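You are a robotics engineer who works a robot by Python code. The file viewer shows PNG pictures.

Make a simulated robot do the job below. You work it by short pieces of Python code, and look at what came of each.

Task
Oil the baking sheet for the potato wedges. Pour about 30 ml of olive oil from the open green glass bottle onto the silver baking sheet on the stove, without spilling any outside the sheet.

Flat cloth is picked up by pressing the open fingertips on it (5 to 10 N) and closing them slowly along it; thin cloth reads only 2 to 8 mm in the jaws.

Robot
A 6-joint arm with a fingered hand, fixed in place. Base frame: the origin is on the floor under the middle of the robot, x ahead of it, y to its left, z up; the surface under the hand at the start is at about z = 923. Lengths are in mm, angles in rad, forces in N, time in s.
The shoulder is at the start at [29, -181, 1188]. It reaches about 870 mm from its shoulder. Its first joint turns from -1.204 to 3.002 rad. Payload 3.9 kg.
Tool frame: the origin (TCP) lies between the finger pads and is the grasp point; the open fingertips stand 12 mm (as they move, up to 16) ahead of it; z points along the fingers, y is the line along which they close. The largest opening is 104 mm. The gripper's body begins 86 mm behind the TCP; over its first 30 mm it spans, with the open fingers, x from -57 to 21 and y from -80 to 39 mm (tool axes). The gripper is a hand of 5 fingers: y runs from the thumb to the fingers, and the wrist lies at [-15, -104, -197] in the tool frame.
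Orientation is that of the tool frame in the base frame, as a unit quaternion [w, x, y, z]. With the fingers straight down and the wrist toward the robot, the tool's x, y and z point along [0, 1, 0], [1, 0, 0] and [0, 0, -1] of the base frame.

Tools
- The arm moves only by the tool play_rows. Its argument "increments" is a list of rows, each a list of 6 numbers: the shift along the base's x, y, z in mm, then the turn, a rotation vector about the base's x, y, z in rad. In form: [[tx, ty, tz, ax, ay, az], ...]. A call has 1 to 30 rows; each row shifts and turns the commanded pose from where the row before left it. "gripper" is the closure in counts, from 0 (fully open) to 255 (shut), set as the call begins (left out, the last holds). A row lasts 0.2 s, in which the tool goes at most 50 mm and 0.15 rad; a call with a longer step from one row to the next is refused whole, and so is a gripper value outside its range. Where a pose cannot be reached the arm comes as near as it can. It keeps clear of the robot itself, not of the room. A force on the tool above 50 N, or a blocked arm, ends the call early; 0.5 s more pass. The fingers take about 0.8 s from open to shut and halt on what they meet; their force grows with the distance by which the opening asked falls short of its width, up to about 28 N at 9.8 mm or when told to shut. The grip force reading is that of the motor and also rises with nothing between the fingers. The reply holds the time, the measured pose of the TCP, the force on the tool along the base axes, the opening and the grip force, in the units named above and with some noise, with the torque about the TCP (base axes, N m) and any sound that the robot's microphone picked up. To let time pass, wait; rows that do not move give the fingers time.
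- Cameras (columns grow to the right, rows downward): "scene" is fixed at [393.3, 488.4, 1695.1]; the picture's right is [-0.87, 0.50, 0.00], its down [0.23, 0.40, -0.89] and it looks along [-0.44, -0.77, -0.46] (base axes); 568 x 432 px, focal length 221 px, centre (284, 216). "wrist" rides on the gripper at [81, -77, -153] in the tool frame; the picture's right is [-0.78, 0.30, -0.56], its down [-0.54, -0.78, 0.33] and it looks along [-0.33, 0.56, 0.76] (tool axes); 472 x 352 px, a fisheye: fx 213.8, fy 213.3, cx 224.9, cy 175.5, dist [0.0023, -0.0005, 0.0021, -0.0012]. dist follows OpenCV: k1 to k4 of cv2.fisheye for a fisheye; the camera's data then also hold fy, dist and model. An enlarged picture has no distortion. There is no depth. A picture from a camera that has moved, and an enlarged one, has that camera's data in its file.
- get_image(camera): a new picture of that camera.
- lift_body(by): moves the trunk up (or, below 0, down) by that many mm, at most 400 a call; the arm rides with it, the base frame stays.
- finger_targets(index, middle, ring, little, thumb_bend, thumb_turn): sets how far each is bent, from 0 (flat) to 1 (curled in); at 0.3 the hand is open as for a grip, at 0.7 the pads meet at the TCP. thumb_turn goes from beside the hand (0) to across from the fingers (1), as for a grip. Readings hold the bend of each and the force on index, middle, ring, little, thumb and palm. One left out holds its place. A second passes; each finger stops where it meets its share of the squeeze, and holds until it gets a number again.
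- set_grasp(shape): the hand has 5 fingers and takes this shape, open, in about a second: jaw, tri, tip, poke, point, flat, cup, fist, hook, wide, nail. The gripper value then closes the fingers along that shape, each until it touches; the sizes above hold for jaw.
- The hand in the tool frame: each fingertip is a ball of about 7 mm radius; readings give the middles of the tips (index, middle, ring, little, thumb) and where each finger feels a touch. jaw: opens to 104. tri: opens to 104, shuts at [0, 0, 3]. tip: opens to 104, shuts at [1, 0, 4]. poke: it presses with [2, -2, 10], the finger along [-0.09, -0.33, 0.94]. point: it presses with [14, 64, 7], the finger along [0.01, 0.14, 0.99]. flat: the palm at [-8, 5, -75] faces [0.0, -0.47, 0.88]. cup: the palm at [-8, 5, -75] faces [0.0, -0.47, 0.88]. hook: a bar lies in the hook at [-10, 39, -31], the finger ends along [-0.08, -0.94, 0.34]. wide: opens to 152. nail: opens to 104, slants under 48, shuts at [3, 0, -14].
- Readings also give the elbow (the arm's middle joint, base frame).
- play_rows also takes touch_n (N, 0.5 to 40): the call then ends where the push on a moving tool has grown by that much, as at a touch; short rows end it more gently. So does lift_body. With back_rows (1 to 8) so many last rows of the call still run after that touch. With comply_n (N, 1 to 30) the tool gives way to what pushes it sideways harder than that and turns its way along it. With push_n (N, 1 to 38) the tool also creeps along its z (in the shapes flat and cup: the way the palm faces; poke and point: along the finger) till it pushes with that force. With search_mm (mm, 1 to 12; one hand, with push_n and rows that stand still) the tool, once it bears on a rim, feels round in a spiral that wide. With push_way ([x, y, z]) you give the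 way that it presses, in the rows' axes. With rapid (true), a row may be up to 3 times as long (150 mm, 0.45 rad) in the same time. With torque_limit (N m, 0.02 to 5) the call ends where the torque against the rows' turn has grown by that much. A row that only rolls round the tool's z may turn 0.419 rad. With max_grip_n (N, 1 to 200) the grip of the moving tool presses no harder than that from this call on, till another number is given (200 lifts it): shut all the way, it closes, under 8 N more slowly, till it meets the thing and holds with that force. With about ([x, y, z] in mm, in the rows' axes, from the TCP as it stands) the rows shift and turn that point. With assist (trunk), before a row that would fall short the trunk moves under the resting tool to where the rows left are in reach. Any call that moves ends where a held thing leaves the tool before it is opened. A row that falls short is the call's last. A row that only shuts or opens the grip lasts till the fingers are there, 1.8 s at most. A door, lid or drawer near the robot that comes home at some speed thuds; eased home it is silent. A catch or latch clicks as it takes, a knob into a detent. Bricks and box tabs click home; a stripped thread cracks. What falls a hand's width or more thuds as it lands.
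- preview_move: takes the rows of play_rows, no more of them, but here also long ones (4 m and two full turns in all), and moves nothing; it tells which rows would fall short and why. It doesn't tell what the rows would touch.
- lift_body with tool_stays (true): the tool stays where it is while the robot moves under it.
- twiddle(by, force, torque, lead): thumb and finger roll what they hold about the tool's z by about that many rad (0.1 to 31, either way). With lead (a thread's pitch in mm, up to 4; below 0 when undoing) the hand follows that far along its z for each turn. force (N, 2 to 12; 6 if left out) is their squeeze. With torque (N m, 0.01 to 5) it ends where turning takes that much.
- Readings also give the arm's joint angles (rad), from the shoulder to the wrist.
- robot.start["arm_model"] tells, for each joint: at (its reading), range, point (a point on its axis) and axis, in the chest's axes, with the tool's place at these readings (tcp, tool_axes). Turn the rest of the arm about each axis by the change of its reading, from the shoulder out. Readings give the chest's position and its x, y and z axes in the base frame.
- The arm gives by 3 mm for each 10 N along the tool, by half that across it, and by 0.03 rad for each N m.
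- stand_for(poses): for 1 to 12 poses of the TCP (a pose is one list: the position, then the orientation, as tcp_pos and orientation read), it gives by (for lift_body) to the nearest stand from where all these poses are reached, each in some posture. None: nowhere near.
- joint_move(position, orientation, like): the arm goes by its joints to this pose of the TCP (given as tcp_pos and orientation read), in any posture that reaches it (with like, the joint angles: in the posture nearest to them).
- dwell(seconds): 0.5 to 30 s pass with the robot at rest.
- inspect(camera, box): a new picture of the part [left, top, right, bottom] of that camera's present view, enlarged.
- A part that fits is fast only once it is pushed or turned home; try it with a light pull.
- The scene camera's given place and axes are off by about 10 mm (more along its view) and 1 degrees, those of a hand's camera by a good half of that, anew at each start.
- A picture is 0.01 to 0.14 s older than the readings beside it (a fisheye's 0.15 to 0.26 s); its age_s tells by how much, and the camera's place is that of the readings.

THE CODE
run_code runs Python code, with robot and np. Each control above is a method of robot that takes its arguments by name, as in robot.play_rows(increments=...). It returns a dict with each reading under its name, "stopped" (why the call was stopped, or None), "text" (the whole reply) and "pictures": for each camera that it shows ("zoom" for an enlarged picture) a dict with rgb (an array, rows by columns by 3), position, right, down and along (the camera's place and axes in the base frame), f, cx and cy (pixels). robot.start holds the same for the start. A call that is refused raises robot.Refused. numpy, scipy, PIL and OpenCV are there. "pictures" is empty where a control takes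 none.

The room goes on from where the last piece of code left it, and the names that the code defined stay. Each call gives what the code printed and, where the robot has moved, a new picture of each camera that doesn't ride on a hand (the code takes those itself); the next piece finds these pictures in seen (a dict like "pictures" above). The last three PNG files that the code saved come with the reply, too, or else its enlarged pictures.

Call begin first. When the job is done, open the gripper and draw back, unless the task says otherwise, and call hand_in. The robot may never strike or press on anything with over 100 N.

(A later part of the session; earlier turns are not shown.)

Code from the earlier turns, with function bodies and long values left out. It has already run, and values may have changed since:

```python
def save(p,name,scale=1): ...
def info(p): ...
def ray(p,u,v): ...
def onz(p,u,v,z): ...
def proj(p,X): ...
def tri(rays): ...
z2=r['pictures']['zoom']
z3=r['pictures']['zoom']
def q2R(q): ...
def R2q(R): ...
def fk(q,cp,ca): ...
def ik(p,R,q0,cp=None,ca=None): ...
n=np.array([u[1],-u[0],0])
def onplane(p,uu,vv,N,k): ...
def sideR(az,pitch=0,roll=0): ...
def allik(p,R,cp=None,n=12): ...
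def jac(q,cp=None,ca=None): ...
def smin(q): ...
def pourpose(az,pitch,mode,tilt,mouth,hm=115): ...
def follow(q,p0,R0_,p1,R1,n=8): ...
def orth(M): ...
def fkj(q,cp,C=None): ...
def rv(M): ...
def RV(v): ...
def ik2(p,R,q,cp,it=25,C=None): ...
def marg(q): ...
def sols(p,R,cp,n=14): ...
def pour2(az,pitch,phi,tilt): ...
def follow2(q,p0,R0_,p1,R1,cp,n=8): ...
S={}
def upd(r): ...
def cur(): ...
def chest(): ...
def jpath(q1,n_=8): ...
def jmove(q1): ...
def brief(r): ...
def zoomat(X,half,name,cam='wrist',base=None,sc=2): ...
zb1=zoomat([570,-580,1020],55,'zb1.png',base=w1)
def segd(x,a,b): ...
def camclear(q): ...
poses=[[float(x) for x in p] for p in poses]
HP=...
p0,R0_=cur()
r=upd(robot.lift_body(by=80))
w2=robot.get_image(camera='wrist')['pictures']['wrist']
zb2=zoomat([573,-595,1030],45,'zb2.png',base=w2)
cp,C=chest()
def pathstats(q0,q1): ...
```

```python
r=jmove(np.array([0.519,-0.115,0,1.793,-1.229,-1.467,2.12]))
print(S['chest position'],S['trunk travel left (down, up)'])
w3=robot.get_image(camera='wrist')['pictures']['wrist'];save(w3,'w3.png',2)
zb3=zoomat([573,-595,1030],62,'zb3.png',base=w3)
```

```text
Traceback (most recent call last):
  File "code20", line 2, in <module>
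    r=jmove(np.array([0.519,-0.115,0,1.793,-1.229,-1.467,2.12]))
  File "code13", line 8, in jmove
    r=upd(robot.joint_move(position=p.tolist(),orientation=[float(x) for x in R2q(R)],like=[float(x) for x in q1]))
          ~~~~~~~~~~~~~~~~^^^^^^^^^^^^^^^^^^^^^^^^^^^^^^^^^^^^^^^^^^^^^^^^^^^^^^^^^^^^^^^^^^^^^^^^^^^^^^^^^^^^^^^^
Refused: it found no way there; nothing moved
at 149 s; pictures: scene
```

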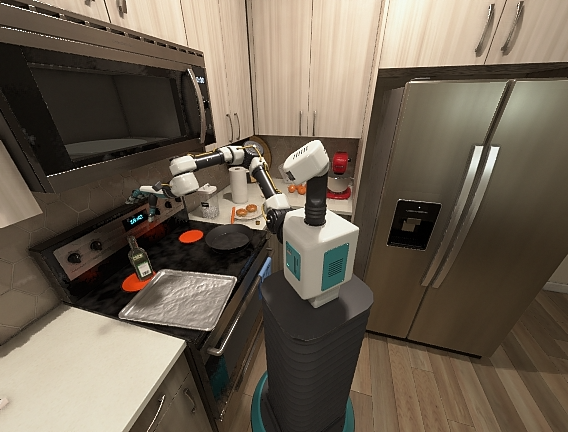

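```python
jpath(np.array([0.519,-0.115,0,1.793,-1.229,-1.467,2.12]))
def dev(q0,q1):
    a=fkj(q0,cp,C)[0];b=fkj(q1,cp,C)[0]
    return round(max(segd(fkj(q0+(q1-q0)*s_,cp,C)[0],a,b) for s_ in np.linspace(0,1,21)))
for pv,az,pi in [([560,-480,1200],0,-25),([580,-460,1180],-10,-20),([600,-440,1200],10,-30),([560,-500,1200],10,-40),([540,-480,1220],-10,-30)]:
    Rv=sideR(np.radians(az),np.radians(pi));print(pv,az,pi)
    for qq in sols(np.array(pv,float),Rv,cp,30):print('  ',qq,fkj(qq,cp,C)[2][2].round(0),pathstats(np.array(S['joint angles']),qq),dev(np.array(S['joint angles']),qq),round(ik2(np.array(pv,float),Rv,qq,cp)[2]))
```

```text
[ 478. -460. 1316.] n 663 wrist [ 302. -366. 1419.] elbow [  14. -449. 1474.] [ 0.58 -0.14 -0.8 ]
[ 519. -381. 1311.] n 636 wrist [ 307. -385. 1382.] elbow [  21. -493. 1391.] [ 0.78  0.47 -0.41]
[ 531. -332. 1355.] n 611 wrist [ 316. -391. 1343.] elbow [  39. -511. 1300.] [0.73 0.62 0.29]
[ 522. -335. 1406.] n 606 wrist [ 329. -384. 1304.] elbow [  64. -502. 1210.] [0.53 0.24 0.81]
[ 507. -374. 1424.] n 623 wrist [ 345. -364. 1270.] elbow [  95. -466. 1129.] [ 0.39 -0.36  0.85]
[ 499. -419. 1398.] n 649 wrist [ 364. -332. 1242.] elbow [ 129. -407. 1063.] [ 0.41 -0.78  0.48]
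[ 502. -441. 1335.] n 667 wrist [ 382. -288. 1224.] elbow [ 160. -329. 1019.] [ 0.56 -0.83  0.03]
[ 512. -423. 1253.] n 662 wrist [ 397. -235. 1217.] elbow [ 184. -238.  999.] [ 0.72 -0.65 -0.24]
[ 520. -360. 1170.] n 623 wrist [ 407. -174. 1223.] elbow [ 198. -143. 1004.] [ 0.81 -0.47 -0.34]
[560, -480, 1200] 0 -25
   [-0.464  2.022  0.     2.006  0.267 -1.06  -2.881] [ 107. -479. 1392.] {'minz': 1166, 'elbow': 1392, 'bottle': 73, 'n_high': 652} 240 81
   [ 0.468  0.626  0.     1.922 -0.127 -1.39   1.976] [ 157. -375. 1049.] {'minz': 1166, 'elbow': 1049, 'bottle': 73, 'n_high': 761} 198 86
   [ 0.47   1.1    0.     1.887 -2.85   1.345 -1.013] [ 106. -476. 1156.] {'minz': 1166, 'elbow': 1156, 'bottle': 73, 'n_high': 674} 37 79
[580, -460, 1180] -10 -20
   [ 0.523  0.357  0.     1.781 -0.527 -1.314  2.051] [ 190. -296. 1021.] {'minz': 1144, 'elbow': 1021, 'bottle': 83, 'n_high': 762} 172 122
   [-0.694  2.363  0.     1.976  0.405 -1.215 -2.437] [ 190. -413. 1437.] {'minz': 1144, 'elbow': 1437, 'bottle': 83, 'n_high': 652} 250 105
[600, -440, 1200] 10 -30
   [ 0.618  0.92   0.     1.771 -2.795  1.322 -1.343] [ 151. -444. 1129.] {'minz': 1169, 'elbow': 1129, 'bottle': 78, 'n_high': 679} 57 99
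   [ 0.614  0.499  0.     1.835 -0.046 -1.396  1.713] [ 201. -339. 1054.] {'minz': 1169, 'elbow': 1054, 'bottle': 89, 'n_high': 787} 207 105
   [-0.528  2.206  0.     1.913  0.318 -0.813 -2.861] [ 141. -447. 1430.] {'minz': 1169, 'elbow': 1430, 'bottle': 89, 'n_high': 652} 218 101
[560, -500, 1200] 10 -40
   [ 0.581  0.767  0.     1.849  0.216 -1.514  1.696] [ 166. -411. 1092.] {'minz': 1175, 'elbow': 1092, 'bottle': 61, 'n_high': 802} 228 73
   [ 0.596  1.134  0.     1.682 -2.562  1.347 -1.452] [ 115. -481. 1177.] {'minz': 1175, 'elbow': 1177, 'bottle': 61, 'n_high': 691} 53 76
   [-0.323  1.972  0.     1.923  0.595 -0.843  2.828] [  85. -486. 1389.] {'minz': 1175, 'elbow': 1389, 'bottle': 61, 'n_high': 673} 170 78
   [-0.352  2.273  0.     1.607 -2.058  0.581 -0.567] [ 118. -433. 1466.] {'minz': 1175, 'elbow': 1466, 'bottle': 61, 'n_high': 675} 7 57
[540, -480, 1220] -10 -30
   [-0.407  2.178  0.     2.085  0.575 -1.215 -2.89 ] [ 118. -453. 1437.] {'minz': 1189, 'elbow': 1437, 'bottle': 103, 'n_high': 652} 258 86
   [ 0.621  0.488  0.     1.9   -0.328 -1.632  1.85 ] [ 204. -336. 1054.] {'minz': 1189, 'elbow': 1054, 'bottle': 103, 'n_high': 769} 224 96
   [-0.428  2.552  0.     1.788 -2.168  0.913  0.15 ] [ 159. -365. 1513.] {'minz': 1189, 'elbow': 1474, 'bottle': 103, 'n_high': 667} 7 91
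at 149 s; pictures: none, as the robot has not moved
```

```python
z6=robot.inspect(camera='scene',box=[200,130,410,350])['pictures']['zoom'];save(z6,'z6.png',2);print(info(z6))
sc=robot.start['pictures']['scene']
for z in [900,950,1000,1050]:
    print(z,[onz(sc,*uv,z).round(0)[:2].tolist() for uv in [(263,280),(312,320),(372,298),(350,272)]])
# direct path of the first joint move
cpx=np.array([-11.9,-4.1,1195.7]);Cx=orth(np.array([[0.9979,0.0002,-0.0655],[0,1,0.0037],[0.0655,-0.0036,0.9978]]).T)
qa=np.array([0.901,1.637,0,1.881,1.689,-1.731,0.314]);qb=np.array([0.316,2.096,0,1.955,-2.11,1.025,-1.466])
for s_ in np.linspace(0,1,9):
    p,R,pts,J=fkj(qa+(qb-qa)*s_,cpx,Cx);print(p.round(0),round(p@n),round(segd(p,np.array([354,-492,1262.]),np.array([478,-460,1235.]))))
```

```text
{'position': [393.3, 488.4, 1695.1], 'right': [-0.8669, 0.4985, 0.0], 'down': [0.2282, 0.3967, -0.8891], 'along': [-0.4433, -0.7708, -0.4577], 'f': 434.0, 'cx': 242.8, 'cy': 168.9, 'age_s': 0.092}
900 [[66.0, -293.0], [-11.0, 16.0], [-317.0, 59.0], [-357.0, -119.0]]
950 [[86.0, -244.0], [14.0, 45.0], [-273.0, 86.0], [-310.0, -80.0]]
1000 [[107.0, -195.0], [40.0, 75.0], [-228.0, 113.0], [-262.0, -42.0]]
1050 [[127.0, -146.0], [65.0, 105.0], [-183.0, 140.0], [-215.0, -4.0]]
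[ 354. -491. 1264.] 597 2
[ 397. -576. 1345.] 687 126
[ 401. -607. 1468.] 712 241
[ 394. -547. 1580.] 665 325
[ 403. -421. 1617.] 583 365
[ 435. -300. 1549.] 520 349
[ 472. -260. 1411.] 519 266
[ 491. -328. 1281.] 580 141
[ 478. -460. 1235.] 663 1
at 149 s; pictures: z6.png
```

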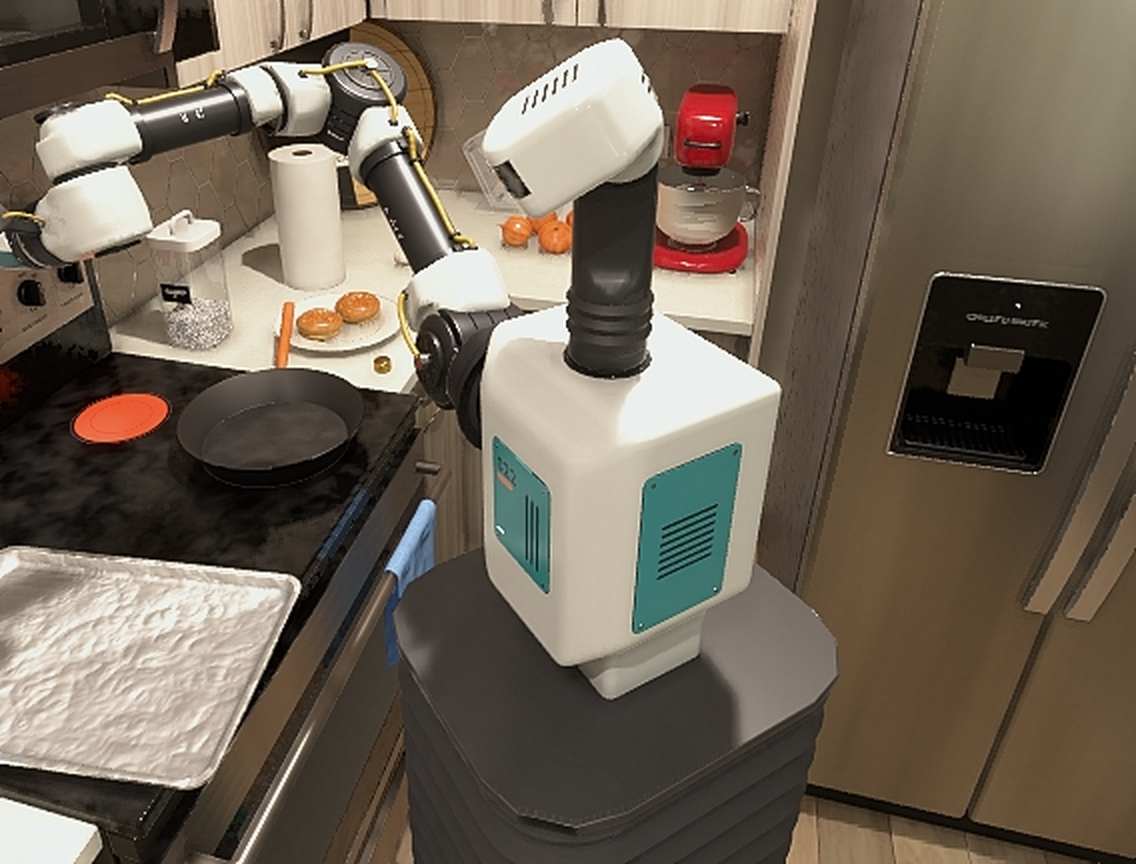

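```python
def T(*obs):
    X,e=tri([ray(p,u_/2,v_/2) for p,u_,v_ in obs]);return X.round(1),np.round(e,1)
print('TL',T((z3,359,393),(zb1,424,504),(zb2,380,595)), T((z3,359,393),(zb1,424,504),(zb2,380,595),(z2,503,584)))
print('BL',T((z3,257,471),(zb1,378,651),(zb2,326,742)))
print('TR',T((z3,354,533),(zb1,558,586)))
print('BR',T((z3,245,598),(zb2,465,825)))
print('mouth',T((zb1,692,80),(zb2,649,169)))
for uv in [(352,690),(475,780)]:print('zb1 base',onz(zb1,uv[0]/2,uv[1]/2,925))
for uv in [(308,775),(440,872),(490,872)]:print('zb2 base',onz(zb2,uv[0]/2,uv[1]/2,925))
for uv in [(222,495),(212,630),(240,668),(360,690)]:print('z3 base',onz(z3,uv[0]/2,uv[1]/2,925))
```

```text
TL (array([ 556.9, -540.1, 1025.5]), array([3.6, 2.4, 1.8])) (array([ 567.7, -546.8, 1014.6]), array([ 0.6,  5.9,  8. , 13.3]))
BL (array([ 557.1, -540.5,  962. ]), array([4.2, 1.8, 2.5]))
TR (array([ 524.6, -559.5, 1016.3]), array([2.2, 2.2]))
BR (array([ 518.4, -555. ,  964.8]), array([1.6, 1.6]))
mouth (array([ 552.2, -577.9, 1152.5]), array([0.3, 0.3]))
zb1 base [ 565.203 -545.086  925.   ]
zb1 base [ 523.762 -558.327  925.   ]
zb2 base [ 563.071 -545.731  925.   ]
zb2 base [ 522.205 -559.782  925.   ]
zb2 base [ 513.987 -570.309  925.   ]
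z3 base [ 568.619 -547.568  925.   ]
z3 base [ 525.083 -563.505  925.   ]
z3 base [ 518.841 -577.064  925.   ]
z3 base [ 534.568 -618.049  925.   ]
at 149 s; pictures: none, as the robot has not moved
```

```python
def chest_at(z):
    k=(z-1277.2)/81.5;tl=0.0173-0.0482*k
    return np.array([-26.4-14.5*k,-4.6,z]),RV([-0.0039,0,0])@RV([0,tl,0])
def pedclear(pts,cp):
    # distance of the upper arm / forearm axis from a rounded box
    d=1e9
    for a_,b_ in [(pts[1],pts[2]),(pts[2],pts[4])]:
        for s_ in np.linspace(0,1,8):
            X=a_+(b_-a_)*s_
            h=max(0,np.hypot(max(0,X[0]-70),max(0,abs(X[1])-80))-70);v=max(0,X[2]-(cp[2]-225))
            d=min(d,np.hypot(h,v))
    return d
def track(q,poses,cp,C,nn=4):
    out=[];p0,R0_=poses[0]
    for p1,R1 in poses:
        v=rv(R1@R0_.T)
        for s_ in np.linspace(0,1,nn+1)[1:]:
            q,e,sm,pts=ik2(p0+(p1-p0)*s_,RV(v*s_)@R0_,q,cp,30,C);out.append((q,e,sm,pts))
        p0,R0_=p1,R1
    return out
def summ(o,cp):
    Q=np.array([x[0] for x in o])
    return dict(e=round(max(x[1] for x in o),1),s=round(min(x[2] for x in o)),ped=round(min(pedclear(x[3],cp) for x in o)),ez=round(min(x[3][2][2] for x in o)),wz=round(min(x[3][4][2] for x in o)),q4=round(Q[:,3].max(),2),q6=round(np.abs(Q[:,5]).max(),2),m=round(min(marg(q) for q in Q),2))
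BC=np.array([556,-585,0.]);rad=np.radians
for cz in [1277,1315,1350]:
  cp,C=chest_at(cz);C0=C
  for pitch in [-20,-30,-40]:
    for az in [19,12]:
      Rg=sideR(rad(az),rad(pitch));pg=BC+[0,0,1005]
      for qg in sols(pg,Rg,cp,16):
        if qg[5]>0 or qg[1]>1.5:continue
        f=np.array([np.cos(rad(10)),np.sin(rad(10)),0])
        o1=track(qg,[(pg,Rg),(pg-f*65+[0,0,20],sideR(rad(0),rad(pitch)))],cp,C)
        o2=track(qg,[(pg,Rg),(pg+[0,0,45],Rg)],cp,C)
        print(cz,pitch,az,qg.round(2),'appr',summ(o1,cp),'lift',summ(o2,cp)['s'],summ(o2,cp)['e'])
```

```text
1277 -20 19 [ 0.06  0.85  0.    1.35  0.11 -0.25  2.15] appr {'e': np.float64(0.0), 's': 37, 'ped': 193, 'ez': 1064, 'wz': 1058, 'q4': np.float64(1.61), 'q6': np.float64(0.68), 'm': np.float64(0.0)} lift 37 0.0
1277 -20 12 [ 0.07  0.81  0.    1.36 -0.18 -0.36  2.42] appr {'e': np.float64(0.0), 's': 48, 'ped': 187, 'ez': 1054, 'wz': 1058, 'q4': np.float64(1.61), 'q6': np.float64(0.68), 'm': np.float64(0.0)} lift 48 0.0
1277 -30 19 [ 0.09  0.89  0.    1.45  0.32 -0.5   1.87] appr {'e': np.float64(0.0), 's': 44, 'ped': 199, 'ez': 1076, 'wz': 1091, 'q4': np.float64(1.69), 'q6': np.float64(0.81), 'm': np.float64(0.32)} lift 61 0.0
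1277 -30 12 [ 0.11  0.84  0.    1.46  0.1  -0.6   2.06] appr {'e': np.float64(0.0), 's': 44, 'ped': 192, 'ez': 1063, 'wz': 1091, 'q4': np.float64(1.69), 'q6': np.float64(0.81), 'm': np.float64(0.32)} lift 74 0.0
1277 -40 19 [ 0.18  0.89  0.    1.48  0.4  -0.73  1.68] appr {'e': np.float64(0.0), 's': 46, 'ped': 200, 'ez': 1080, 'wz': 1120, 'q4': np.float64(1.74), 'q6': np.float64(0.99), 'm': np.float64(0.63)} lift 73 0.0
1277 -40 12 [ 0.2   0.83  0.    1.49  0.22 -0.83  1.82] appr {'e': np.float64(0.0), 's': 46, 'ped': 192, 'ez': 1066, 'wz': 1120, 'q4': np.float64(1.74), 'q6': np.float64(0.99), 'm': np.float64(0.64)} lift 82 0.0
1315 -20 19 [ 0.11  0.75  0.    1.23  0.14 -0.18  2.  ] appr {'e': np.float64(0.0), 's': 24, 'ped': 181, 'ez': 1083, 'wz': 1058, 'q4': np.float64(1.48), 'q6': np.float64(0.58), 'm': np.float64(0.08)} lift 29 0.0
1315 -20 12 [ 0.11  0.72  0.    1.21 -0.32 -0.25  2.46] appr {'e': np.float64(0.0), 's': 30, 'ped': 176, 'ez': 1075, 'wz': 1058, 'q4': np.float64(1.48), 'q6': np.float64(0.58), 'm': np.float64(0.08)} lift 30 0.0
1315 -30 19 [ 0.13  0.79  0.    1.33  0.31 -0.43  1.77] appr {'e': np.float64(0.0), 's': 59, 'ped': 187, 'ez': 1093, 'wz': 1091, 'q4': np.float64(1.58), 'q6': np.float64(0.75), 'm': np.float64(0.46)} lift 59 0.0
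1315 -30 12 [ 0.14  0.74  0.    1.34  0.04 -0.51  2.01] appr {'e': np.float64(0.0), 's': 73, 'ped': 180, 'ez': 1082, 'wz': 1091, 'q4': np.float64(1.58), 'q6': np.float64(0.75), 'm': np.float64(0.46)} lift 73 0.0
1315 -40 19 [ 0.2   0.79  0.    1.37  0.36 -0.66  1.61] appr {'e': np.float64(0.0), 's': 78, 'ped': 188, 'ez': 1098, 'wz': 1120, 'q4': np.float64(1.63), 'q6': np.float64(0.94), 'm': np.float64(0.75)} lift 82 0.0
1315 -40 12 [ 0.21  0.74  0.    1.38  0.16 -0.74  1.78] appr {'e': np.float64(0.0), 's': 78, 'ped': 181, 'ez': 1087, 'wz': 1120, 'q4': np.float64(1.63), 'q6': np.float64(0.94), 'm': np.float64(0.75)} lift 96 0.0
1350 -20 19 [ 0.16  0.68  0.    1.1   0.22 -0.11  1.83] appr {'e': np.float64(7.2), 's': 3, 'ped': 173, 'ez': 1108, 'wz': 1058, 'q4': np.float64(1.34), 'q6': np.float64(0.49), 'm': np.float64(0.01)} lift 20 0.0
1350 -30 19 [ 0.17  0.71  0.    1.21  0.31 -0.36  1.67] appr {'e': np.float64(0.0), 's': 51, 'ped': 177, 'ez': 1113, 'wz': 1091, 'q4': np.float64(1.46), 'q6': np.float64(0.67), 'm': np.float64(0.5)} lift 51 0.0
1350 -30 12 [ 0.17  0.66  0.    1.2  -0.02 -0.41  1.99] appr {'e': np.float64(0.0), 's': 60, 'ped': 171, 'ez': 1105, 'wz': 1091, 'q4': np.float64(1.46), 'q6': np.float64(0.67), 'm': np.float64(0.5)} lift 60 0.0
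1350 -40 19 [ 0.22  0.72  0.    1.25  0.33 -0.58  1.54] appr {'e': np.float64(0.0), 's': 76, 'ped': 179, 'ez': 1119, 'wz': 1120, 'q4': np.float64(1.52), 'q6': np.float64(0.86), 'm': np.float64(0.8)} lift 76 0.0
1350 -40 12 [ 0.22  0.67  0.    1.26  0.11 -0.65  1.75] appr {'e': np.float64(0.0), 's': 90, 'ped': 173, 'ez': 1111, 'wz': 1120, 'q4': np.float64(1.52), 'q6': np.float64(0.86), 'm': np.float64(0.8)} lift 90 0.0
at 149 s; pictures: none, as the robot has not moved
```

```python
LA=np.array([np.cos(rad(-36.8)),np.sin(rad(-36.8)),0]);SA=np.array([-LA[1],LA[0],0])
SC=np.array([412,-340,0.])
for cz in [1315,1350]:
  cp,C=chest_at(cz);C0=C
  pitch=-30;Rg=sideR(rad(19),rad(pitch));pg=BC+[0,0,1005]
  qg=ik2(pg,Rg,[0.13,0.79,0,1.33,0.31,-0.43,1.77],cp,50,C)[0]
  for phi in [45,60,70]:
    for az in [-45,-30,-15,0,15]:
      for off in [(40,0),(80,-20),(60,-40)]:
        Ru,d=pour2(rad(az),rad(pitch),rad(phi),0)
        mouth=SC+LA*off[0]+SA*off[1]+d*25
        pu=mouth-d*135+[0,0,1060]
        poses=[(pg,Rg),(pg+[0,0,55],Rg),(pu,Ru)]+[(pu-[0,0,20*min(t,80)/80],pour2(rad(az),rad(pitch),rad(phi),rad(t))[0]) for t in (35,70,105)]
        o=track(qg,poses,cp,C,3);s=summ(o,cp)
        if s['e']<1 and s['ped']>65 and s['s']>40:print(cz,phi,az,off,pu.round(0),{k:float(v) for k,v in s.items()},o[-1][0].round(2))
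```

```text
1315 60 -30 (80, -20) [ 369. -459. 1060.] {'e': 0.0, 's': 59.0, 'ped': 75.0, 'ez': 993.0, 'wz': 1017.0, 'q4': 2.12, 'q6': 1.62, 'm': 0.39} [-0.02  0.2   0.    1.56 -1.65 -1.42  1.13]
1315 60 -30 (60, -40) [ 341. -463. 1060.] {'e': 0.0, 's': 50.0, 'ped': 82.0, 'ez': 993.0, 'wz': 1017.0, 'q4': 2.21, 'q6': 1.65, 'm': 0.31} [-0.1   0.23  0.    1.64 -1.62 -1.44  1.13]
1315 70 -45 (60, -40) [ 336. -454. 1060.] {'e': 0.0, 's': 59.0, 'ped': 71.0, 'ez': 992.0, 'wz': 982.0, 'q4': 2.07, 'q6': 1.78, 'm': 0.23} [-0.08  0.22  0.    1.52 -1.79 -1.52  1.29]
1315 70 -30 (80, -20) [ 380. -475. 1060.] {'e': 0.0, 's': 59.0, 'ped': 91.0, 'ez': 997.0, 'wz': 982.0, 'q4': 2.08, 'q6': 1.61, 'm': 0.4} [-0.12  0.32  0.    1.53 -1.75 -1.3   1.43]
1315 70 -30 (60, -40) [ 352. -479. 1060.] {'e': 0.0, 's': 52.0, 'ped': 98.0, 'ez': 1000.0, 'wz': 982.0, 'q4': 2.17, 'q6': 1.65, 'm': 0.34} [-0.2   0.35  0.    1.6  -1.71 -1.33  1.44]
1315 70 -15 (40, 0) [ 381. -454. 1060.] {'e': 0.0, 's': 41.0, 'ped': 101.0, 'ez': 1004.0, 'wz': 982.0, 'q4': 2.21, 'q6': 1.44, 'm': 0.3} [-0.27  0.39  0.    1.65 -1.77 -1.14  1.58]
1315 70 -15 (80, -20) [ 401. -494. 1060.] {'e': 0.0, 's': 41.0, 'ped': 123.0, 'ez': 1016.0, 'wz': 982.0, 'q4': 2.12, 'q6': 1.41, 'm': 0.29} [-0.21  0.48  0.    1.55 -1.71 -1.13  1.64]
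1350 45 -15 (80, -20) [ 369. -459. 1060.] {'e': 0.0, 's': 51.0, 'ped': 68.0, 'ez': 1029.0, 'wz': 1068.0, 'q4': 2.13, 'q6': 1.51, 'm': 0.35} [ 0.03  0.15  0.    1.53 -1.45 -1.45  0.95]
1350 45 -15 (60, -40) [ 341. -463. 1060.] {'e': 0.0, 's': 46.0, 'ped': 74.0, 'ez': 1028.0, 'wz': 1068.0, 'q4': 2.2, 'q6': 1.54, 'm': 0.19} [-0.05  0.18  0.    1.62 -1.43 -1.47  0.95]
1350 60 -30 (80, -20) [ 369. -459. 1060.] {'e': 0.0, 's': 51.0, 'ped': 71.0, 'ez': 1028.0, 'wz': 1017.0, 'q4': 2.02, 'q6': 1.54, 'm': 0.46} [-0.02  0.18  0.    1.42 -1.68 -1.43  1.25]
1350 60 -30 (60, -40) [ 341. -463. 1060.] {'e': 0.0, 's': 51.0, 'ped': 77.0, 'ez': 1028.0, 'wz': 1017.0, 'q4': 2.1, 'q6': 1.57, 'm': 0.4} [-0.1   0.2   0.    1.51 -1.66 -1.44  1.25]
1350 60 -15 (40, 0) [ 366. -442. 1060.] {'e': 0.0, 's': 51.0, 'ped': 77.0, 'ez': 1028.0, 'wz': 1017.0, 'q4': 2.15, 'q6': 1.35, 'm': 0.36} [-0.2   0.21  0.    1.6  -1.7  -1.21  1.33]
1350 60 -15 (80, -20) [ 386. -482. 1060.] {'e': 0.0, 's': 51.0, 'ped': 100.0, 'ez': 1036.0, 'wz': 1017.0, 'q4': 2.07, 'q6': 1.36, 'm': 0.37} [-0.14  0.31  0.    1.51 -1.62 -1.2   1.36]
1350 60 -15 (60, -40) [ 358. -486. 1060.] {'e': 0.0, 's': 50.0, 'ped': 107.0, 'ez': 1042.0, 'wz': 1017.0, 'q4': 2.14, 'q6': 1.39, 'm': 0.21} [-0.23  0.34  0.    1.59 -1.59 -1.23  1.37]
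1350 70 -45 (60, -40) [ 336. -454. 1060.] {'e': 0.0, 's': 51.0, 'ped': 66.0, 'ez': 1026.0, 'wz': 982.0, 'q4': 1.97, 'q6': 1.71, 'm': 0.3} [-0.07  0.2   0.    1.37 -1.82 -1.55  1.4 ]
1350 70 -30 (80, -20) [ 380. -475. 1060.] {'e': 0.0, 's': 51.0, 'ped': 87.0, 'ez': 1031.0, 'wz': 982.0, 'q4': 1.98, 'q6': 1.51, 'm': 0.47} [-0.1   0.29  0.    1.38 -1.81 -1.32  1.55]
1350 70 -30 (60, -40) [ 352. -479. 1060.] {'e': 0.0, 's': 51.0, 'ped': 93.0, 'ez': 1033.0, 'wz': 982.0, 'q4': 2.06, 'q6': 1.54, 'm': 0.39} [-0.19  0.32  0.    1.46 -1.78 -1.34  1.55]
1350 70 -15 (40, 0) [ 381. -454. 1060.] {'e': 0.0, 's': 51.0, 'ped': 96.0, 'ez': 1037.0, 'wz': 982.0, 'q4': 2.11, 'q6': 1.33, 'm': 0.41} [-0.26  0.35  0.    1.52 -1.86 -1.15  1.7 ]
1350 70 -15 (80, -20) [ 401. -494. 1060.] {'e': 0.0, 's': 51.0, 'ped': 115.0, 'ez': 1046.0, 'wz': 982.0, 'q4': 2.01, 'q6': 1.3, 'm': 0.4} [-0.19  0.43  0.    1.41 -1.8  -1.13  1.75]
1350 70 -15 (60, -40) [ 373. -498. 1060.] {'e': 0.0, 's': 51.0, 'ped': 124.0, 'ez': 1055.0, 'wz': 982.0, 'q4': 2.08, 'q6': 1.33, 'm': 0.24} [-0.28  0.47  0.    1.48 -1.77 -1.17  1.76]
1350 70 0 (40, 0) [ 406. -467. 1060.] {'e': 0.0, 's': 48.0, 'ped': 133.0, 'ez': 1063.0, 'wz': 982.0, 'q4': 2.07, 'q6': 1.09, 'm': 0.28} [-0.31  0.52  0.    1.5  -1.89 -1.    1.96]
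1350 70 0 (80, -20) [ 426. -507. 1060.] {'e': 0.0, 's': 44.0, 'ped': 149.0, 'ez': 1074.0, 'wz': 982.0, 'q4': 1.95, 'q6': 1.03, 'm': 0.19} [-0.24  0.59  0.    1.38 -1.88 -0.98  2.05]
at 149 s; pictures: none, as the robot has not moved
```

```python
cp,C=chest();C0=C
qn=np.array(S['joint angles'])
def pathstats(q0,q1):
    mz=1e9;mb=1e9;mn=-1e9;ez=1e9;hz=0
    for s_ in np.linspace(0,1,21):
        p,R,pts,J=fkj(q0+(q1-q0)*s_,cp,C);X=p+HP@R.T
        X=np.vstack([X,pts[4]]);mz=min(mz,X[:,2].min());ez=min(ez,pts[2][2])
        mb=min(mb,min(segd(x,BC+[0,0,923.],BC+[0,0,1150.]) for x in X))
        hi=X[X@n>640]
        if len(hi):hz=max(hz,hi[:,2].max())
    return dict(minz=round(mz),elbow=round(ez),bottle=round(mb),z_undermw=round(hz),dev=dev(q0,q1))
for pv,az,pi in [([570,-400,1130],25,-10),([580,-380,1130],30,0),([560,-400,1100],20,-15),([600,-380,1150],35,-10),([600,-400,1100],20,-20)]:
    Rv=sideR(rad(az),rad(pi));print(pv,az,pi)
    ss=sols(np.array(pv,float),Rv,cp,40)
    for qq in ss:print('  ',qq.round(2),fkj(qq,cp,C)[2][2].round(0),pathstats(qn,qq),round(ik2(np.array(pv,float),Rv,qq,cp)[2]))
```

```text
[570, -400, 1130] 25 -10
   [-0.79  2.02  0.    1.81 -0.63 -0.88 -2.13] [ 137. -480. 1354.] {'minz': 1084, 'elbow': 1354, 'bottle': 99, 'z_undermw': 1415, 'dev': 147} 76
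   [ 0.09  0.69  0.    1.93 -0.05 -0.66  2.21] [  63. -392. 1026.] {'minz': 1084, 'elbow': 1026, 'bottle': 84, 'z_undermw': 1415, 'dev': 147} 80
[580, -380, 1130] 30 0
   [ 0.1   0.61  0.    1.83 -0.13 -0.4   2.3 ] [  66. -370. 1009.] {'minz': 1073, 'elbow': 1009, 'bottle': 108, 'z_undermw': 1415, 'dev': 115} 59
   [-0.93  2.51  0.    1.94  2.73  1.29  1.31] [ 247. -378. 1408.] {'minz': 1073, 'elbow': 1408, 'bottle': 123, 'z_undermw': 1415, 'dev': 291} 89
[560, -400, 1100] 20 -15
   [ 0.08  0.61  0.    1.95 -0.14 -0.78  2.16] [  59. -371. 1009.] {'minz': 1059, 'elbow': 1009, 'bottle': 85, 'z_undermw': 1415, 'dev': 153} 90
   [-0.85  2.05  0.    1.88 -0.47 -0.98 -2.25] [ 150. -474. 1354.] {'minz': 1059, 'elbow': 1354, 'bottle': 103, 'z_undermw': 1415, 'dev': 171} 82
[600, -380, 1150] 35 -10
   [ 0.23  0.69  0.    1.88  0.32 -0.64  1.86] [  98. -390. 1034.] {'minz': 1104, 'elbow': 1034, 'bottle': 94, 'z_undermw': 1423, 'dev': 154} 96
   [-0.79  2.13  0.    1.64 -0.88 -0.71 -1.81] [ 161. -461. 1378.] {'minz': 1104, 'elbow': 1378, 'bottle': 117, 'z_undermw': 1415, 'dev': 92} 71
   [-0.77  2.44  0.    1.91  2.68  0.94  1.17] [ 213. -394. 1435.] {'minz': 1104, 'elbow': 1435, 'bottle': 117, 'z_undermw': 1415, 'dev': 257} 97
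   [ 0.25  1.03  0.    1.66 -2.38  0.43 -1.4 ] [  82. -464. 1118.] {'minz': 1104, 'elbow': 1118, 'bottle': 69, 'z_undermw': 1415, 'dev': 25} 40
[600, -400, 1100] 20 -20
   [ 0.27  0.92  0.    1.79 -2.85  0.83 -1.12] [  93. -445. 1093.] {'minz': 1064, 'elbow': 1093, 'bottle': 46, 'z_undermw': 1415, 'dev': 41} 96
   [ 0.27  0.5   0.    1.84 -0.05 -0.89  1.9 ] [ 115. -339. 1004.] {'minz': 1064, 'elbow': 1004, 'bottle': 67, 'z_undermw': 1415, 'dev': 154} 123
   [-0.88  2.22  0.    1.78 -0.33 -0.87 -2.22] [ 189. -444. 1378.] {'minz': 1064, 'elbow': 1378, 'bottle': 99, 'z_undermw': 1415, 'dev': 161} 98
at 149 s; pictures: none, as the robot has not moved
```

```python
pv=np.array([575,-365,1150.]);Rv=sideR(rad(30),rad(0))
for qq in sols(pv,Rv,cp,40):print('  ',qq.round(2),fkj(qq,cp,C)[2][2].round(0),pathstats(qn,qq))
qt,e,s,pts=ik2(pv,Rv,[0.1,0.61,0,1.83,-0.13,-0.4,2.3],cp,50,C);print(qt,e,s)
jpath(qt)
r=jmove(qt)
```

```text
[ 0.11  0.59  0.    1.91 -0.1  -0.49  2.25] [  69. -366. 1008.] {'minz': 1093, 'elbow': 1008, 'bottle': 121, 'z_undermw': 1415, 'dev': 125}
   [-0.86  2.52  0.    2.01  2.77  1.29  1.27] [ 239. -374. 1427.] {'minz': 1093, 'elbow': 1427, 'bottle': 138, 'z_undermw': 1415, 'dev': 292}
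   [-0.87  2.13  0.    1.78 -0.75 -1.05 -1.85] [ 169. -461. 1365.] {'minz': 1093, 'elbow': 1365, 'bottle': 138, 'z_undermw': 1415, 'dev': 119}
[ 0.113  0.595  0.     1.911 -0.101 -0.49   2.253] 0.00927511779454098 71.53445930300721
[ 478. -460. 1316.] n 663 wrist [ 302. -366. 1419.] elbow [  14. -449. 1474.] [ 0.58 -0.14 -0.8 ]
[ 501. -381. 1280.] n 624 wrist [ 306. -371. 1389.] elbow [  23. -482. 1417.] [ 0.73  0.42 -0.53]
[ 514. -327. 1288.] n 596 wrist [ 309. -375. 1362.] elbow [  33. -503. 1355.] [ 0.82  0.57 -0.01]
[ 524. -312. 1306.] n 591 wrist [ 313. -381. 1336.] elbow [  42. -512. 1290.] [0.89 0.29 0.35]
[ 533. -323. 1311.] n 606 wrist [ 319. -388. 1307.] elbow [  50. -507. 1224.] [ 0.95 -0.1   0.31]
[ 542. -342. 1294.] n 626 wrist [ 326. -395. 1274.] elbow [  57. -489. 1161.] [ 0.97 -0.23 -0.03]
[ 552. -358. 1261.] n 644 wrist [ 334. -397. 1233.] elbow [  63. -459. 1102.] [ 0.95 -0.01 -0.32]
[ 563. -367. 1214.] n 658 wrist [ 343. -391. 1186.] elbow [  67. -417. 1050.] [ 0.89  0.34 -0.29]
[ 575. -365. 1150.] n 665 wrist [ 352. -373. 1135.] elbow [  69. -366. 1008.] [ 0.87  0.5  -0.  ]
t 157.2 tcp [575.3, -365.9, 1150.2] q [-0.845, 2.522, 0.0, 2.03, 2.775, 1.293, 1.258] elbow [238.2, -372.5, 1428.7] F [-1.6, 0.1, 0.1] w 103.6 stopped None
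at 157 s; pictures: scene
```

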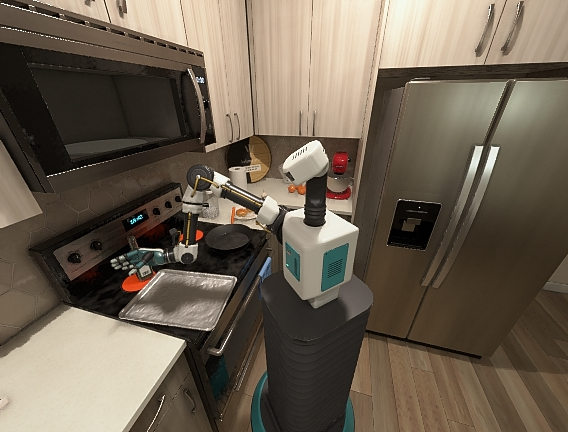

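```python
z7=robot.inspect(camera='scene',box=[90,200,270,340])['pictures']['zoom'];save(z7,'z7.png',2)
w3=robot.get_image(camera='wrist')['pictures']['wrist'];save(w3,'w3.png',2);print(info(w3),proj(w3,BC+[0,0,1030]))
r=upd(robot.lift_body(by=72));brief(r);print(S['chest position'],S['chest axes'],S['trunk travel left (down, up)'])
```

```text
{'position': [404.1, -375.8, 1229.9], 'right': [-0.3297, -0.5378, -0.7759], 'down': [-0.1026, 0.8374, -0.5369], 'along': [0.9385, -0.0973, -0.3313], 'f': 213.8, 'cx': 224.9, 'cy': 175.5, 'fy': 213.3, 'dist': [0.0023, -0.0005, 0.0021, -0.0012], 'model': 'fisheye', 'age_s': 0.227} [383.591 114.77 ]
t 158.6 tcp [576.2, -365.6, 1221.1] q [-0.89, 2.541, 0.0, 2.004, 2.779, 1.299, 1.281] elbow [241.8, -368.4, 1501.8] F [0.5, 0.7, -0.2] w 103.6 stopped None
[-27.2, -3.7, 1351.4] [[1.0, 0.0, -0.0015], [0.0, 1.0, 0.0031], [0.0015, -0.0031, 1.0]] [-452.0, 5.0]
at 159 s; pictures: scene, z7.png, w3.png
```

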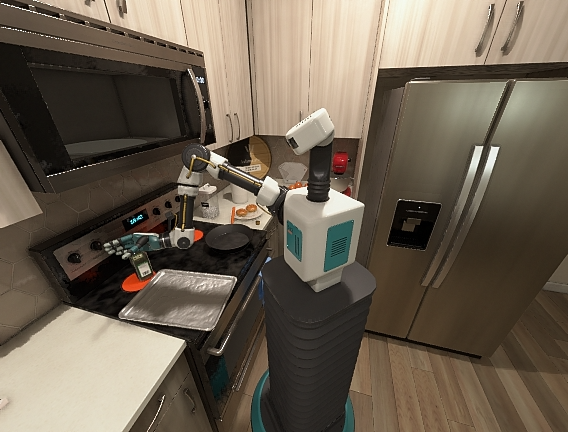

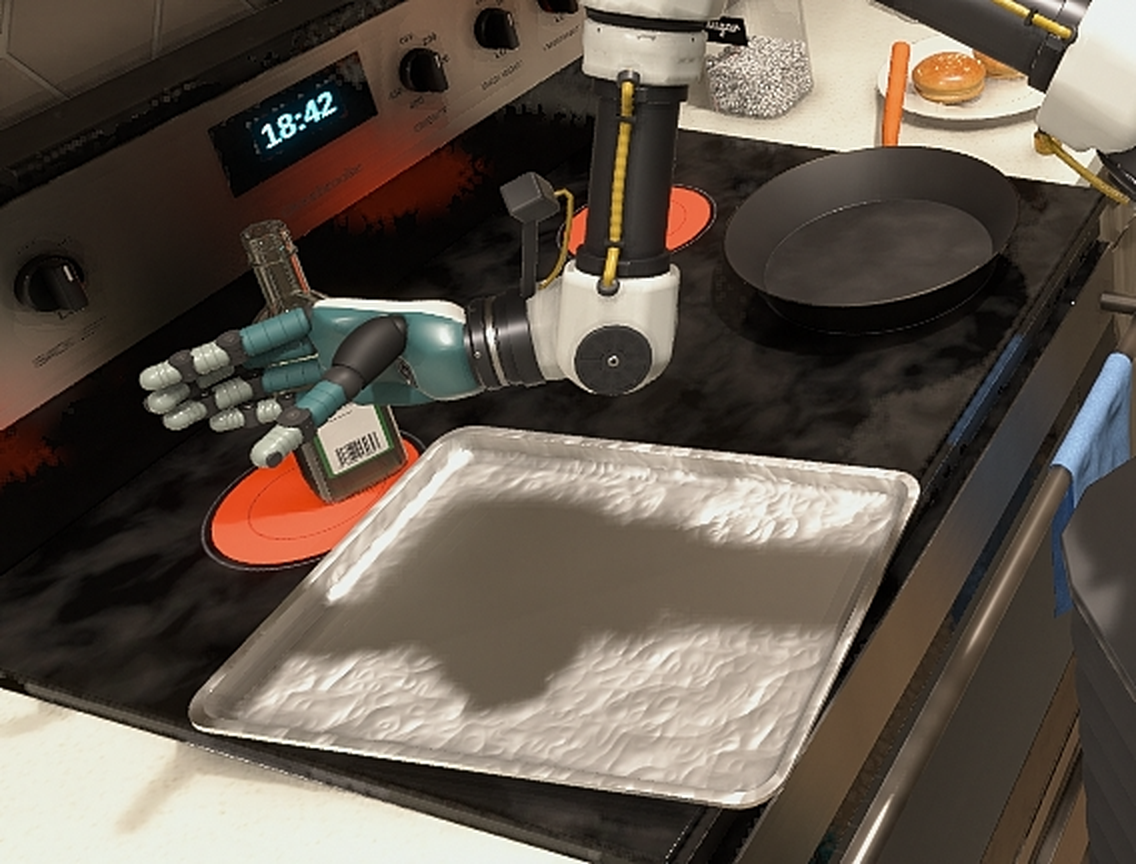

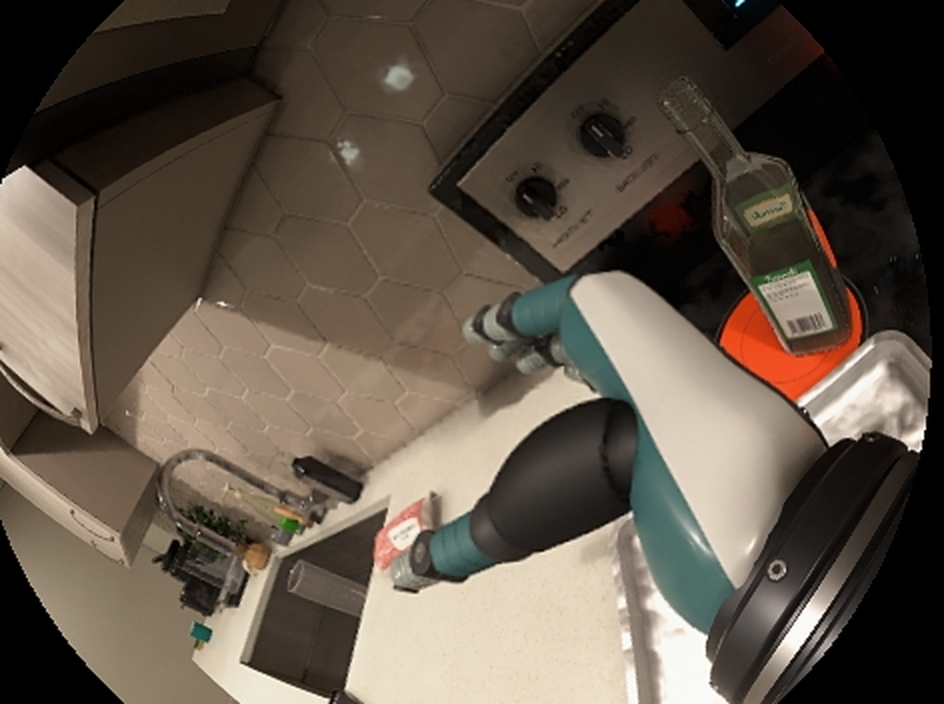

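```python
cp,C=chest();C0=C;qn=np.array(S['joint angles'])
res=[]
for x in [460,510,560]:
  for y in [-400,-350,-300]:
    for z in [1060,1100]:
      for az in [30,45,60,75]:
        for pi in [-10,-30,-50]:
          pv=np.array([x,y,z],float);Rv=sideR(rad(az),rad(pi))
          q,e,s,pts=ik2(pv,Rv,[0.1,0.7,0,1.7,0.4,-0.7,1.6],cp,40,C)
          if e<0.5 and s>40 and q[5]<0 and q[1]<1.3 and pts[2][2]>z-10:
            st=pathstats(qn,q);res.append((x,y,z,az,pi,q.round(2),round(pts[2][2]),round(s),st))
for x in res: print(*x)
```

```text
1244, 'dev': 46}
510 -300 1100 75 -10 [ 0.02  0.96  0.    1.72  2.12 -0.59  0.3 ] 1162 61 {'minz': 1054, 'elbow': 1162, 'bottle': 53, 'z_undermw': 1303, 'dev': 103}
510 -300 1100 75 -30 [ 0.03  0.96  0.    1.9   1.46 -0.7   0.74] 1164 71 {'minz': 1069, 'elbow': 1164, 'bottle': 112, 'z_undermw': 1247, 'dev': 47}
510 -300 1100 75 -50 [ 0.16  0.82  0.    2.    1.01 -1.1   0.85] 1135 78 {'minz': 1082, 'elbow': 1135, 'bottle': 136, 'z_undermw': 1245, 'dev': 39}
560 -400 1060 30 -30 [ 0.03  0.59  0.    1.79  0.14 -0.7   1.73] 1078 108 {'minz': 1029, 'elbow': 1078, 'bottle': 85, 'z_undermw': 1255, 'dev': 56}
560 -400 1060 30 -50 [ 0.22  0.51  0.    1.81  0.15 -1.17  1.41] 1077 115 {'minz': 1042, 'elbow': 1077, 'bottle': 73, 'z_undermw': 1258, 'dev': 49}
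560 -400 1060 45 -30 [ 0.04  0.75  0.    1.75  0.68 -0.57  1.33] 1113 76 {'minz': 1029, 'elbow': 1113, 'bottle': 71, 'z_undermw': 1263, 'dev': 66}
560 -400 1060 45 -50 [ 0.2   0.67  0.    1.78  0.51 -1.04  1.19] 1104 108 {'minz': 1042, 'elbow': 1104, 'bottle': 73, 'z_undermw': 1265, 'dev': 51}
560 -400 1060 60 -10 [ 0.15  0.87  0.    1.39  2.11 -0.56  0.19] 1147 58 {'minz': 1014, 'elbow': 1147, 'bottle': 10, 'z_undermw': 1360, 'dev': 173}
560 -400 1060 60 -30 [ 0.14  0.87  0.    1.6   1.35 -0.64  0.72] 1144 65 {'minz': 1029, 'elbow': 1144, 'bottle': 23, 'z_undermw': 1343, 'dev': 106}
560 -400 1060 60 -50 [ 0.25  0.77  0.    1.69  0.89 -0.99  0.84] 1129 98 {'minz': 1042, 'elbow': 1129, 'bottle': 55, 'z_undermw': 1280, 'dev': 70}
560 -400 1060 75 -10 [ 0.45  0.8   0.    1.    2.1  -1.06 -0.01] 1157 57 {'minz': 1014, 'elbow': 1157, 'bottle': 12, 'z_undermw': 1404, 'dev': 246}
560 -400 1060 75 -30 [ 0.37  0.84  0.    1.31  1.69 -0.98  0.24] 1157 73 {'minz': 1029, 'elbow': 1157, 'bottle': 19, 'z_undermw': 1393, 'dev': 171}
560 -400 1060 75 -50 [ 0.38  0.79  0.    1.51  1.21 -1.09  0.42] 1147 88 {'minz': 1042, 'elbow': 1147, 'bottle': 20, 'z_undermw': 1366, 'dev': 114}
560 -400 1100 30 -30 [ 0.06  0.65  0.    1.87  0.19 -0.8   1.76] 1092 105 {'minz': 1069, 'elbow': 1092, 'bottle': 92, 'z_undermw': 1252, 'dev': 51}
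560 -400 1100 45 -30 [ 0.04  0.83  0.    1.82  0.68 -0.63  1.43] 1132 78 {'minz': 1069, 'elbow': 1132, 'bottle': 87, 'z_undermw': 1262, 'dev': 50}
560 -400 1100 45 -50 [ 0.24  0.72  0.    1.84  0.55 -1.13  1.22] 1118 95 {'minz': 1082, 'elbow': 1118, 'bottle': 81, 'z_undermw': 1266, 'dev': 44}
560 -400 1100 60 -10 [ 0.13  0.95  0.    1.5   2.05 -0.5   0.35] 1166 52 {'minz': 1054, 'elbow': 1166, 'bottle': 3, 'z_undermw': 1359, 'dev': 144}
560 -400 1100 60 -30 [ 0.14  0.94  0.    1.68  1.32 -0.66  0.84] 1163 67 {'minz': 1069, 'elbow': 1163, 'bottle': 49, 'z_undermw': 1347, 'dev': 85}
560 -400 1100 60 -50 [ 0.28  0.82  0.    1.74  0.91 -1.05  0.9 ] 1145 90 {'minz': 1082, 'elbow': 1145, 'bottle': 63, 'z_undermw': 1283, 'dev': 57}
560 -400 1100 75 -10 [ 0.41  0.86  0.    1.14  2.11 -1.01  0.12] 1166 66 {'minz': 1054, 'elbow': 1166, 'bottle': 18, 'z_undermw': 1401, 'dev': 209}
560 -400 1100 75 -30 [ 0.37  0.9   0.    1.4   1.68 -0.98  0.35] 1171 75 {'minz': 1069, 'elbow': 1171, 'bottle': 15, 'z_undermw': 1396, 'dev': 149}
560 -400 1100 75 -50 [ 0.41  0.84  0.    1.57  1.22 -1.15  0.5 ] 1161 85 {'minz': 1082, 'elbow': 1161, 'bottle': 35, 'z_undermw': 1373, 'dev': 99}
560 -350 1060 30 -30 [ 0.06  0.42  0.    1.86  0.03 -0.79  1.66] 1053 122 {'minz': 1029, 'elbow': 1053, 'bottle': 124, 'z_undermw': 1246, 'dev': 62}
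560 -350 1060 30 -50 [ 0.24  0.34  0.    1.86  0.01 -1.25  1.36] 1057 119 {'minz': 1042, 'elbow': 1057, 'bottle': 108, 'z_undermw': 1250, 'dev': 55}
560 -350 1060 45 -10 [-0.02  0.6   0.    1.74  0.75 -0.26  1.31] 1078 44 {'minz': 1014, 'elbow': 1078, 'bottle': 68, 'z_undermw': 1260, 'dev': 94}
560 -350 1060 45 -30 [ 0.05  0.61  0.    1.84  0.51 -0.68  1.37] 1083 97 {'minz': 1029, 'elbow': 1083, 'bottle': 108, 'z_undermw': 1251, 'dev': 61}
560 -350 1060 45 -50 [ 0.22  0.51  0.    1.86  0.36 -1.15  1.18] 1077 112 {'minz': 1042, 'elbow': 1077, 'bottle': 109, 'z_undermw': 1253, 'dev': 54}
560 -350 1060 60 -10 [ 0.09  0.8   0.    1.58  1.83 -0.45  0.42] 1125 43 {'minz': 1014, 'elbow': 1125, 'bottle': 14, 'z_undermw': 1324, 'dev': 140}
560 -350 1060 60 -30 [ 0.11  0.76  0.    1.73  1.1  -0.67  0.89] 1117 74 {'minz': 1029, 'elbow': 1117, 'bottle': 70, 'z_undermw': 1263, 'dev': 79}
560 -350 1060 60 -50 [ 0.24  0.64  0.    1.79  0.73 -1.07  0.91] 1103 111 {'minz': 1042, 'elbow': 1103, 'bottle': 89, 'z_undermw': 1264, 'dev': 58}
560 -350 1060 75 -10 [ 0.32  0.77  0.    1.25  2.06 -0.9   0.11] 1137 72 {'minz': 1014, 'elbow': 1137, 'bottle': 13, 'z_undermw': 1377, 'dev': 193}
560 -350 1060 75 -30 [ 0.29  0.79  0.    1.5   1.55 -0.9   0.4 ] 1137 81 {'minz': 1029, 'elbow': 1137, 'bottle': 14, 'z_undermw': 1358, 'dev': 127}
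560 -350 1060 75 -50 [ 0.33  0.71  0.    1.65  1.07 -1.11  0.55] 1125 101 {'minz': 1042, 'elbow': 1125, 'bottle': 56, 'z_undermw': 1342, 'dev': 83}
560 -350 1100 45 -30 [ 0.07  0.68  0.    1.91  0.52 -0.75  1.45] 1098 104 {'minz': 1069, 'elbow': 1098, 'bottle': 125, 'z_undermw': 1250, 'dev': 52}
560 -350 1100 60 -10 [ 0.07  0.86  0.    1.69  1.7  -0.42  0.64] 1140 40 {'minz': 1054, 'elbow': 1140, 'bottle': 38, 'z_undermw': 1323, 'dev': 109}
560 -350 1100 60 -30 [ 0.13  0.82  0.    1.8   1.08 -0.71  1.01] 1134 77 {'minz': 1069, 'elbow': 1134, 'bottle': 90, 'z_undermw': 1264, 'dev': 60}
560 -350 1100 60 -50 [ 0.29  0.69  0.    1.85  0.75 -1.15  0.96] 1117 99 {'minz': 1082, 'elbow': 1117, 'bottle': 101, 'z_undermw': 1266, 'dev': 49}
560 -350 1100 75 -10 [ 0.3   0.83  0.    1.37  2.04 -0.86  0.24] 1149 77 {'minz': 1054, 'elbow': 1149, 'bottle': 4, 'z_undermw': 1377, 'dev': 163}
560 -350 1100 75 -30 [ 0.3   0.84  0.    1.58  1.54 -0.92  0.51] 1151 83 {'minz': 1069, 'elbow': 1151, 'bottle': 42, 'z_undermw': 1354, 'dev': 104}
560 -350 1100 75 -50 [ 0.38  0.75  0.    1.7   1.09 -1.17  0.62] 1139 96 {'minz': 1082, 'elbow': 1139, 'bottle': 71, 'z_undermw': 1286, 'dev': 68}
560 -300 1060 45 -10 [-0.02  0.44  0.    1.8   0.55 -0.33  1.37] 1053 61 {'minz': 1014, 'elbow': 1053, 'bottle': 92, 'z_undermw': 1251, 'dev': 88}
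560 -300 1060 45 -30 [ 0.07  0.44  0.    1.9   0.37 -0.78  1.34] 1056 113 {'minz': 1029, 'elbow': 1056, 'bottle': 124, 'z_undermw': 1244, 'dev': 66}
560 -300 1060 45 -50 [ 0.24  0.33  0.    1.91  0.2  -1.23  1.13] 1055 115 {'minz': 1042, 'elbow': 1055, 'bottle': 127, 'z_undermw': 1246, 'dev': 62}
560 -300 1060 60 -10 [ 0.06  0.66  0.    1.72  1.46 -0.43  0.69] 1094 44 {'minz': 1014, 'elbow': 1094, 'bottle': 48, 'z_undermw': 1253, 'dev': 110}
560 -300 1060 60 -30 [ 0.11  0.61  0.    1.83  0.89 -0.75  0.99] 1087 88 {'minz': 1029, 'elbow': 1087, 'bottle': 100, 'z_undermw': 1251, 'dev': 69}
560 -300 1060 60 -50 [ 0.25  0.49  0.    1.87  0.57 -1.17  0.93] 1077 114 {'minz': 1042, 'elbow': 1077, 'bottle': 114, 'z_undermw': 1252, 'dev': 61}
560 -300 1060 75 -10 [ 0.24  0.71  0.    1.44  1.92 -0.79  0.24] 1117 74 {'minz': 1014, 'elbow': 1117, 'bottle': 10, 'z_undermw': 1352, 'dev': 154}
560 -300 1060 75 -30 [ 0.24  0.7   0.    1.65  1.37 -0.89  0.55] 1114 86 {'minz': 1029, 'elbow': 1114, 'bottle': 52, 'z_undermw': 1334, 'dev': 96}
560 -300 1060 75 -50 [ 0.32  0.58  0.    1.76  0.91 -1.17  0.63] 1100 116 {'minz': 1042, 'elbow': 1100, 'bottle': 86, 'z_undermw': 1266, 'dev': 70}
560 -300 1100 60 -10 [ 0.06  0.71  0.    1.81  1.31 -0.44  0.9 ] 1104 49 {'minz': 1054, 'elbow': 1104, 'bottle': 78, 'z_undermw': 1252, 'dev': 81}
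560 -300 1100 60 -30 [ 0.14  0.67  0.    1.9   0.87 -0.81  1.09] 1100 94 {'minz': 1069, 'elbow': 1100, 'bottle': 117, 'z_undermw': 1251, 'dev': 56}
560 -300 1100 75 -10 [ 0.23  0.77  0.    1.55  1.88 -0.76  0.38] 1129 74 {'minz': 1054, 'elbow': 1129, 'bottle': 21, 'z_undermw': 1349, 'dev': 124}
560 -300 1100 75 -30 [ 0.27  0.75  0.    1.72  1.35 -0.91  0.66] 1126 89 {'minz': 1069, 'elbow': 1126, 'bottle': 77, 'z_undermw': 1333, 'dev': 73}
560 -300 1100 75 -50 [ 0.37  0.62  0.    1.81  0.93 -1.24  0.7 ] 1113 107 {'minz': 1082, 'elbow': 1113, 'bottle': 101, 'z_undermw': 1269, 'dev': 58}
at 159 s; pictures: none, as the robot has not moved
```

```python
pv=np.array([490,-310,1090.]);Rv=sideR(rad(72),rad(-42))
for qq in sols(pv,Rv,cp,40):print('  ',qq.round(2),fkj(qq,cp,C)[2][2].round(0),pathstats(qn,qq))
qt,e,s,pts=ik2(pv,Rv,[0.05,0.9,0,2.0,1.1,-0.9,0.9],cp,50,C);print(qt,e,s)
jpath(qt)
r=jmove(qt)
```

```text
[-0.01  1.05  0.    1.62 -1.53  0.7  -2.75] [  41. -467. 1187.] {'minz': 1066, 'elbow': 1187, 'bottle': 144, 'z_undermw': 1408, 'dev': 143}
   [-0.07  1.03  0.    2.04  1.13 -0.73  0.98] [  30. -464. 1180.] {'minz': 1066, 'elbow': 1180, 'bottle': 140, 'z_undermw': 1244, 'dev': 30}
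   [-0.74  2.13  0.    2.03  2.09  0.36  0.76] [ 154. -460. 1463.] {'minz': 1066, 'elbow': 1463, 'bottle': 144, 'z_undermw': 1244, 'dev': 20}
   [-0.81  2.17  0.    1.64 -1.96 -0.4  -1.39] [ 169. -453. 1461.] {'minz': 1017, 'elbow': 1461, 'bottle': 144, 'z_undermw': 1268, 'dev': 121}
[-0.071  1.028  0.     2.035  1.13  -0.733  0.979] 2.0025014994977013e-05 60.75232796376372
[ 576. -360. 1224.] n 663 wrist [ 353. -370. 1208.] elbow [ 244. -367. 1501.] [ 0.86  0.5  -0.  ]
[ 570. -364. 1217.] n 661 wrist [ 349. -401. 1221.] elbow [ 199. -415. 1496.] [ 0.79  0.61 -0.06]
[ 556. -360. 1209.] n 648 wrist [ 343. -427. 1228.] elbow [ 153. -454. 1477.] [ 0.69  0.71 -0.11]
[ 537. -351. 1198.] n 629 wrist [ 336. -446. 1229.] elbow [ 109. -484. 1445.] [ 0.58  0.79 -0.17]
[ 517. -341. 1182.] n 607 wrist [ 331. -457. 1227.] elbow [  71. -503. 1401.] [ 0.47  0.85 -0.25]
[ 500. -331. 1161.] n 588 wrist [ 329. -460. 1222.] elbow [  43. -511. 1349.] [ 0.38  0.86 -0.34]
[ 490. -322. 1137.] n 575 wrist [ 330. -456. 1217.] elbow [  26. -507. 1293.] [ 0.3   0.84 -0.45]
[ 487. -315. 1112.] n 568 wrist [ 334. -445. 1212.] elbow [  22. -491. 1235.] [ 0.26  0.79 -0.56]
[ 490. -310. 1090.] n 566 wrist [ 342. -427. 1211.] elbow [  30. -464. 1180.] [ 0.23  0.71 -0.67]
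t 163.4 tcp [490.2, -310.3, 1090.5] q [-0.047, 1.005, 0.0, 2.049, 1.103, -0.773, 0.995] elbow [29.6, -462.5, 1173.4] F [0.0, 0.3, -0.6] w 103.6 stopped None
at 163 s; pictures: scene
```

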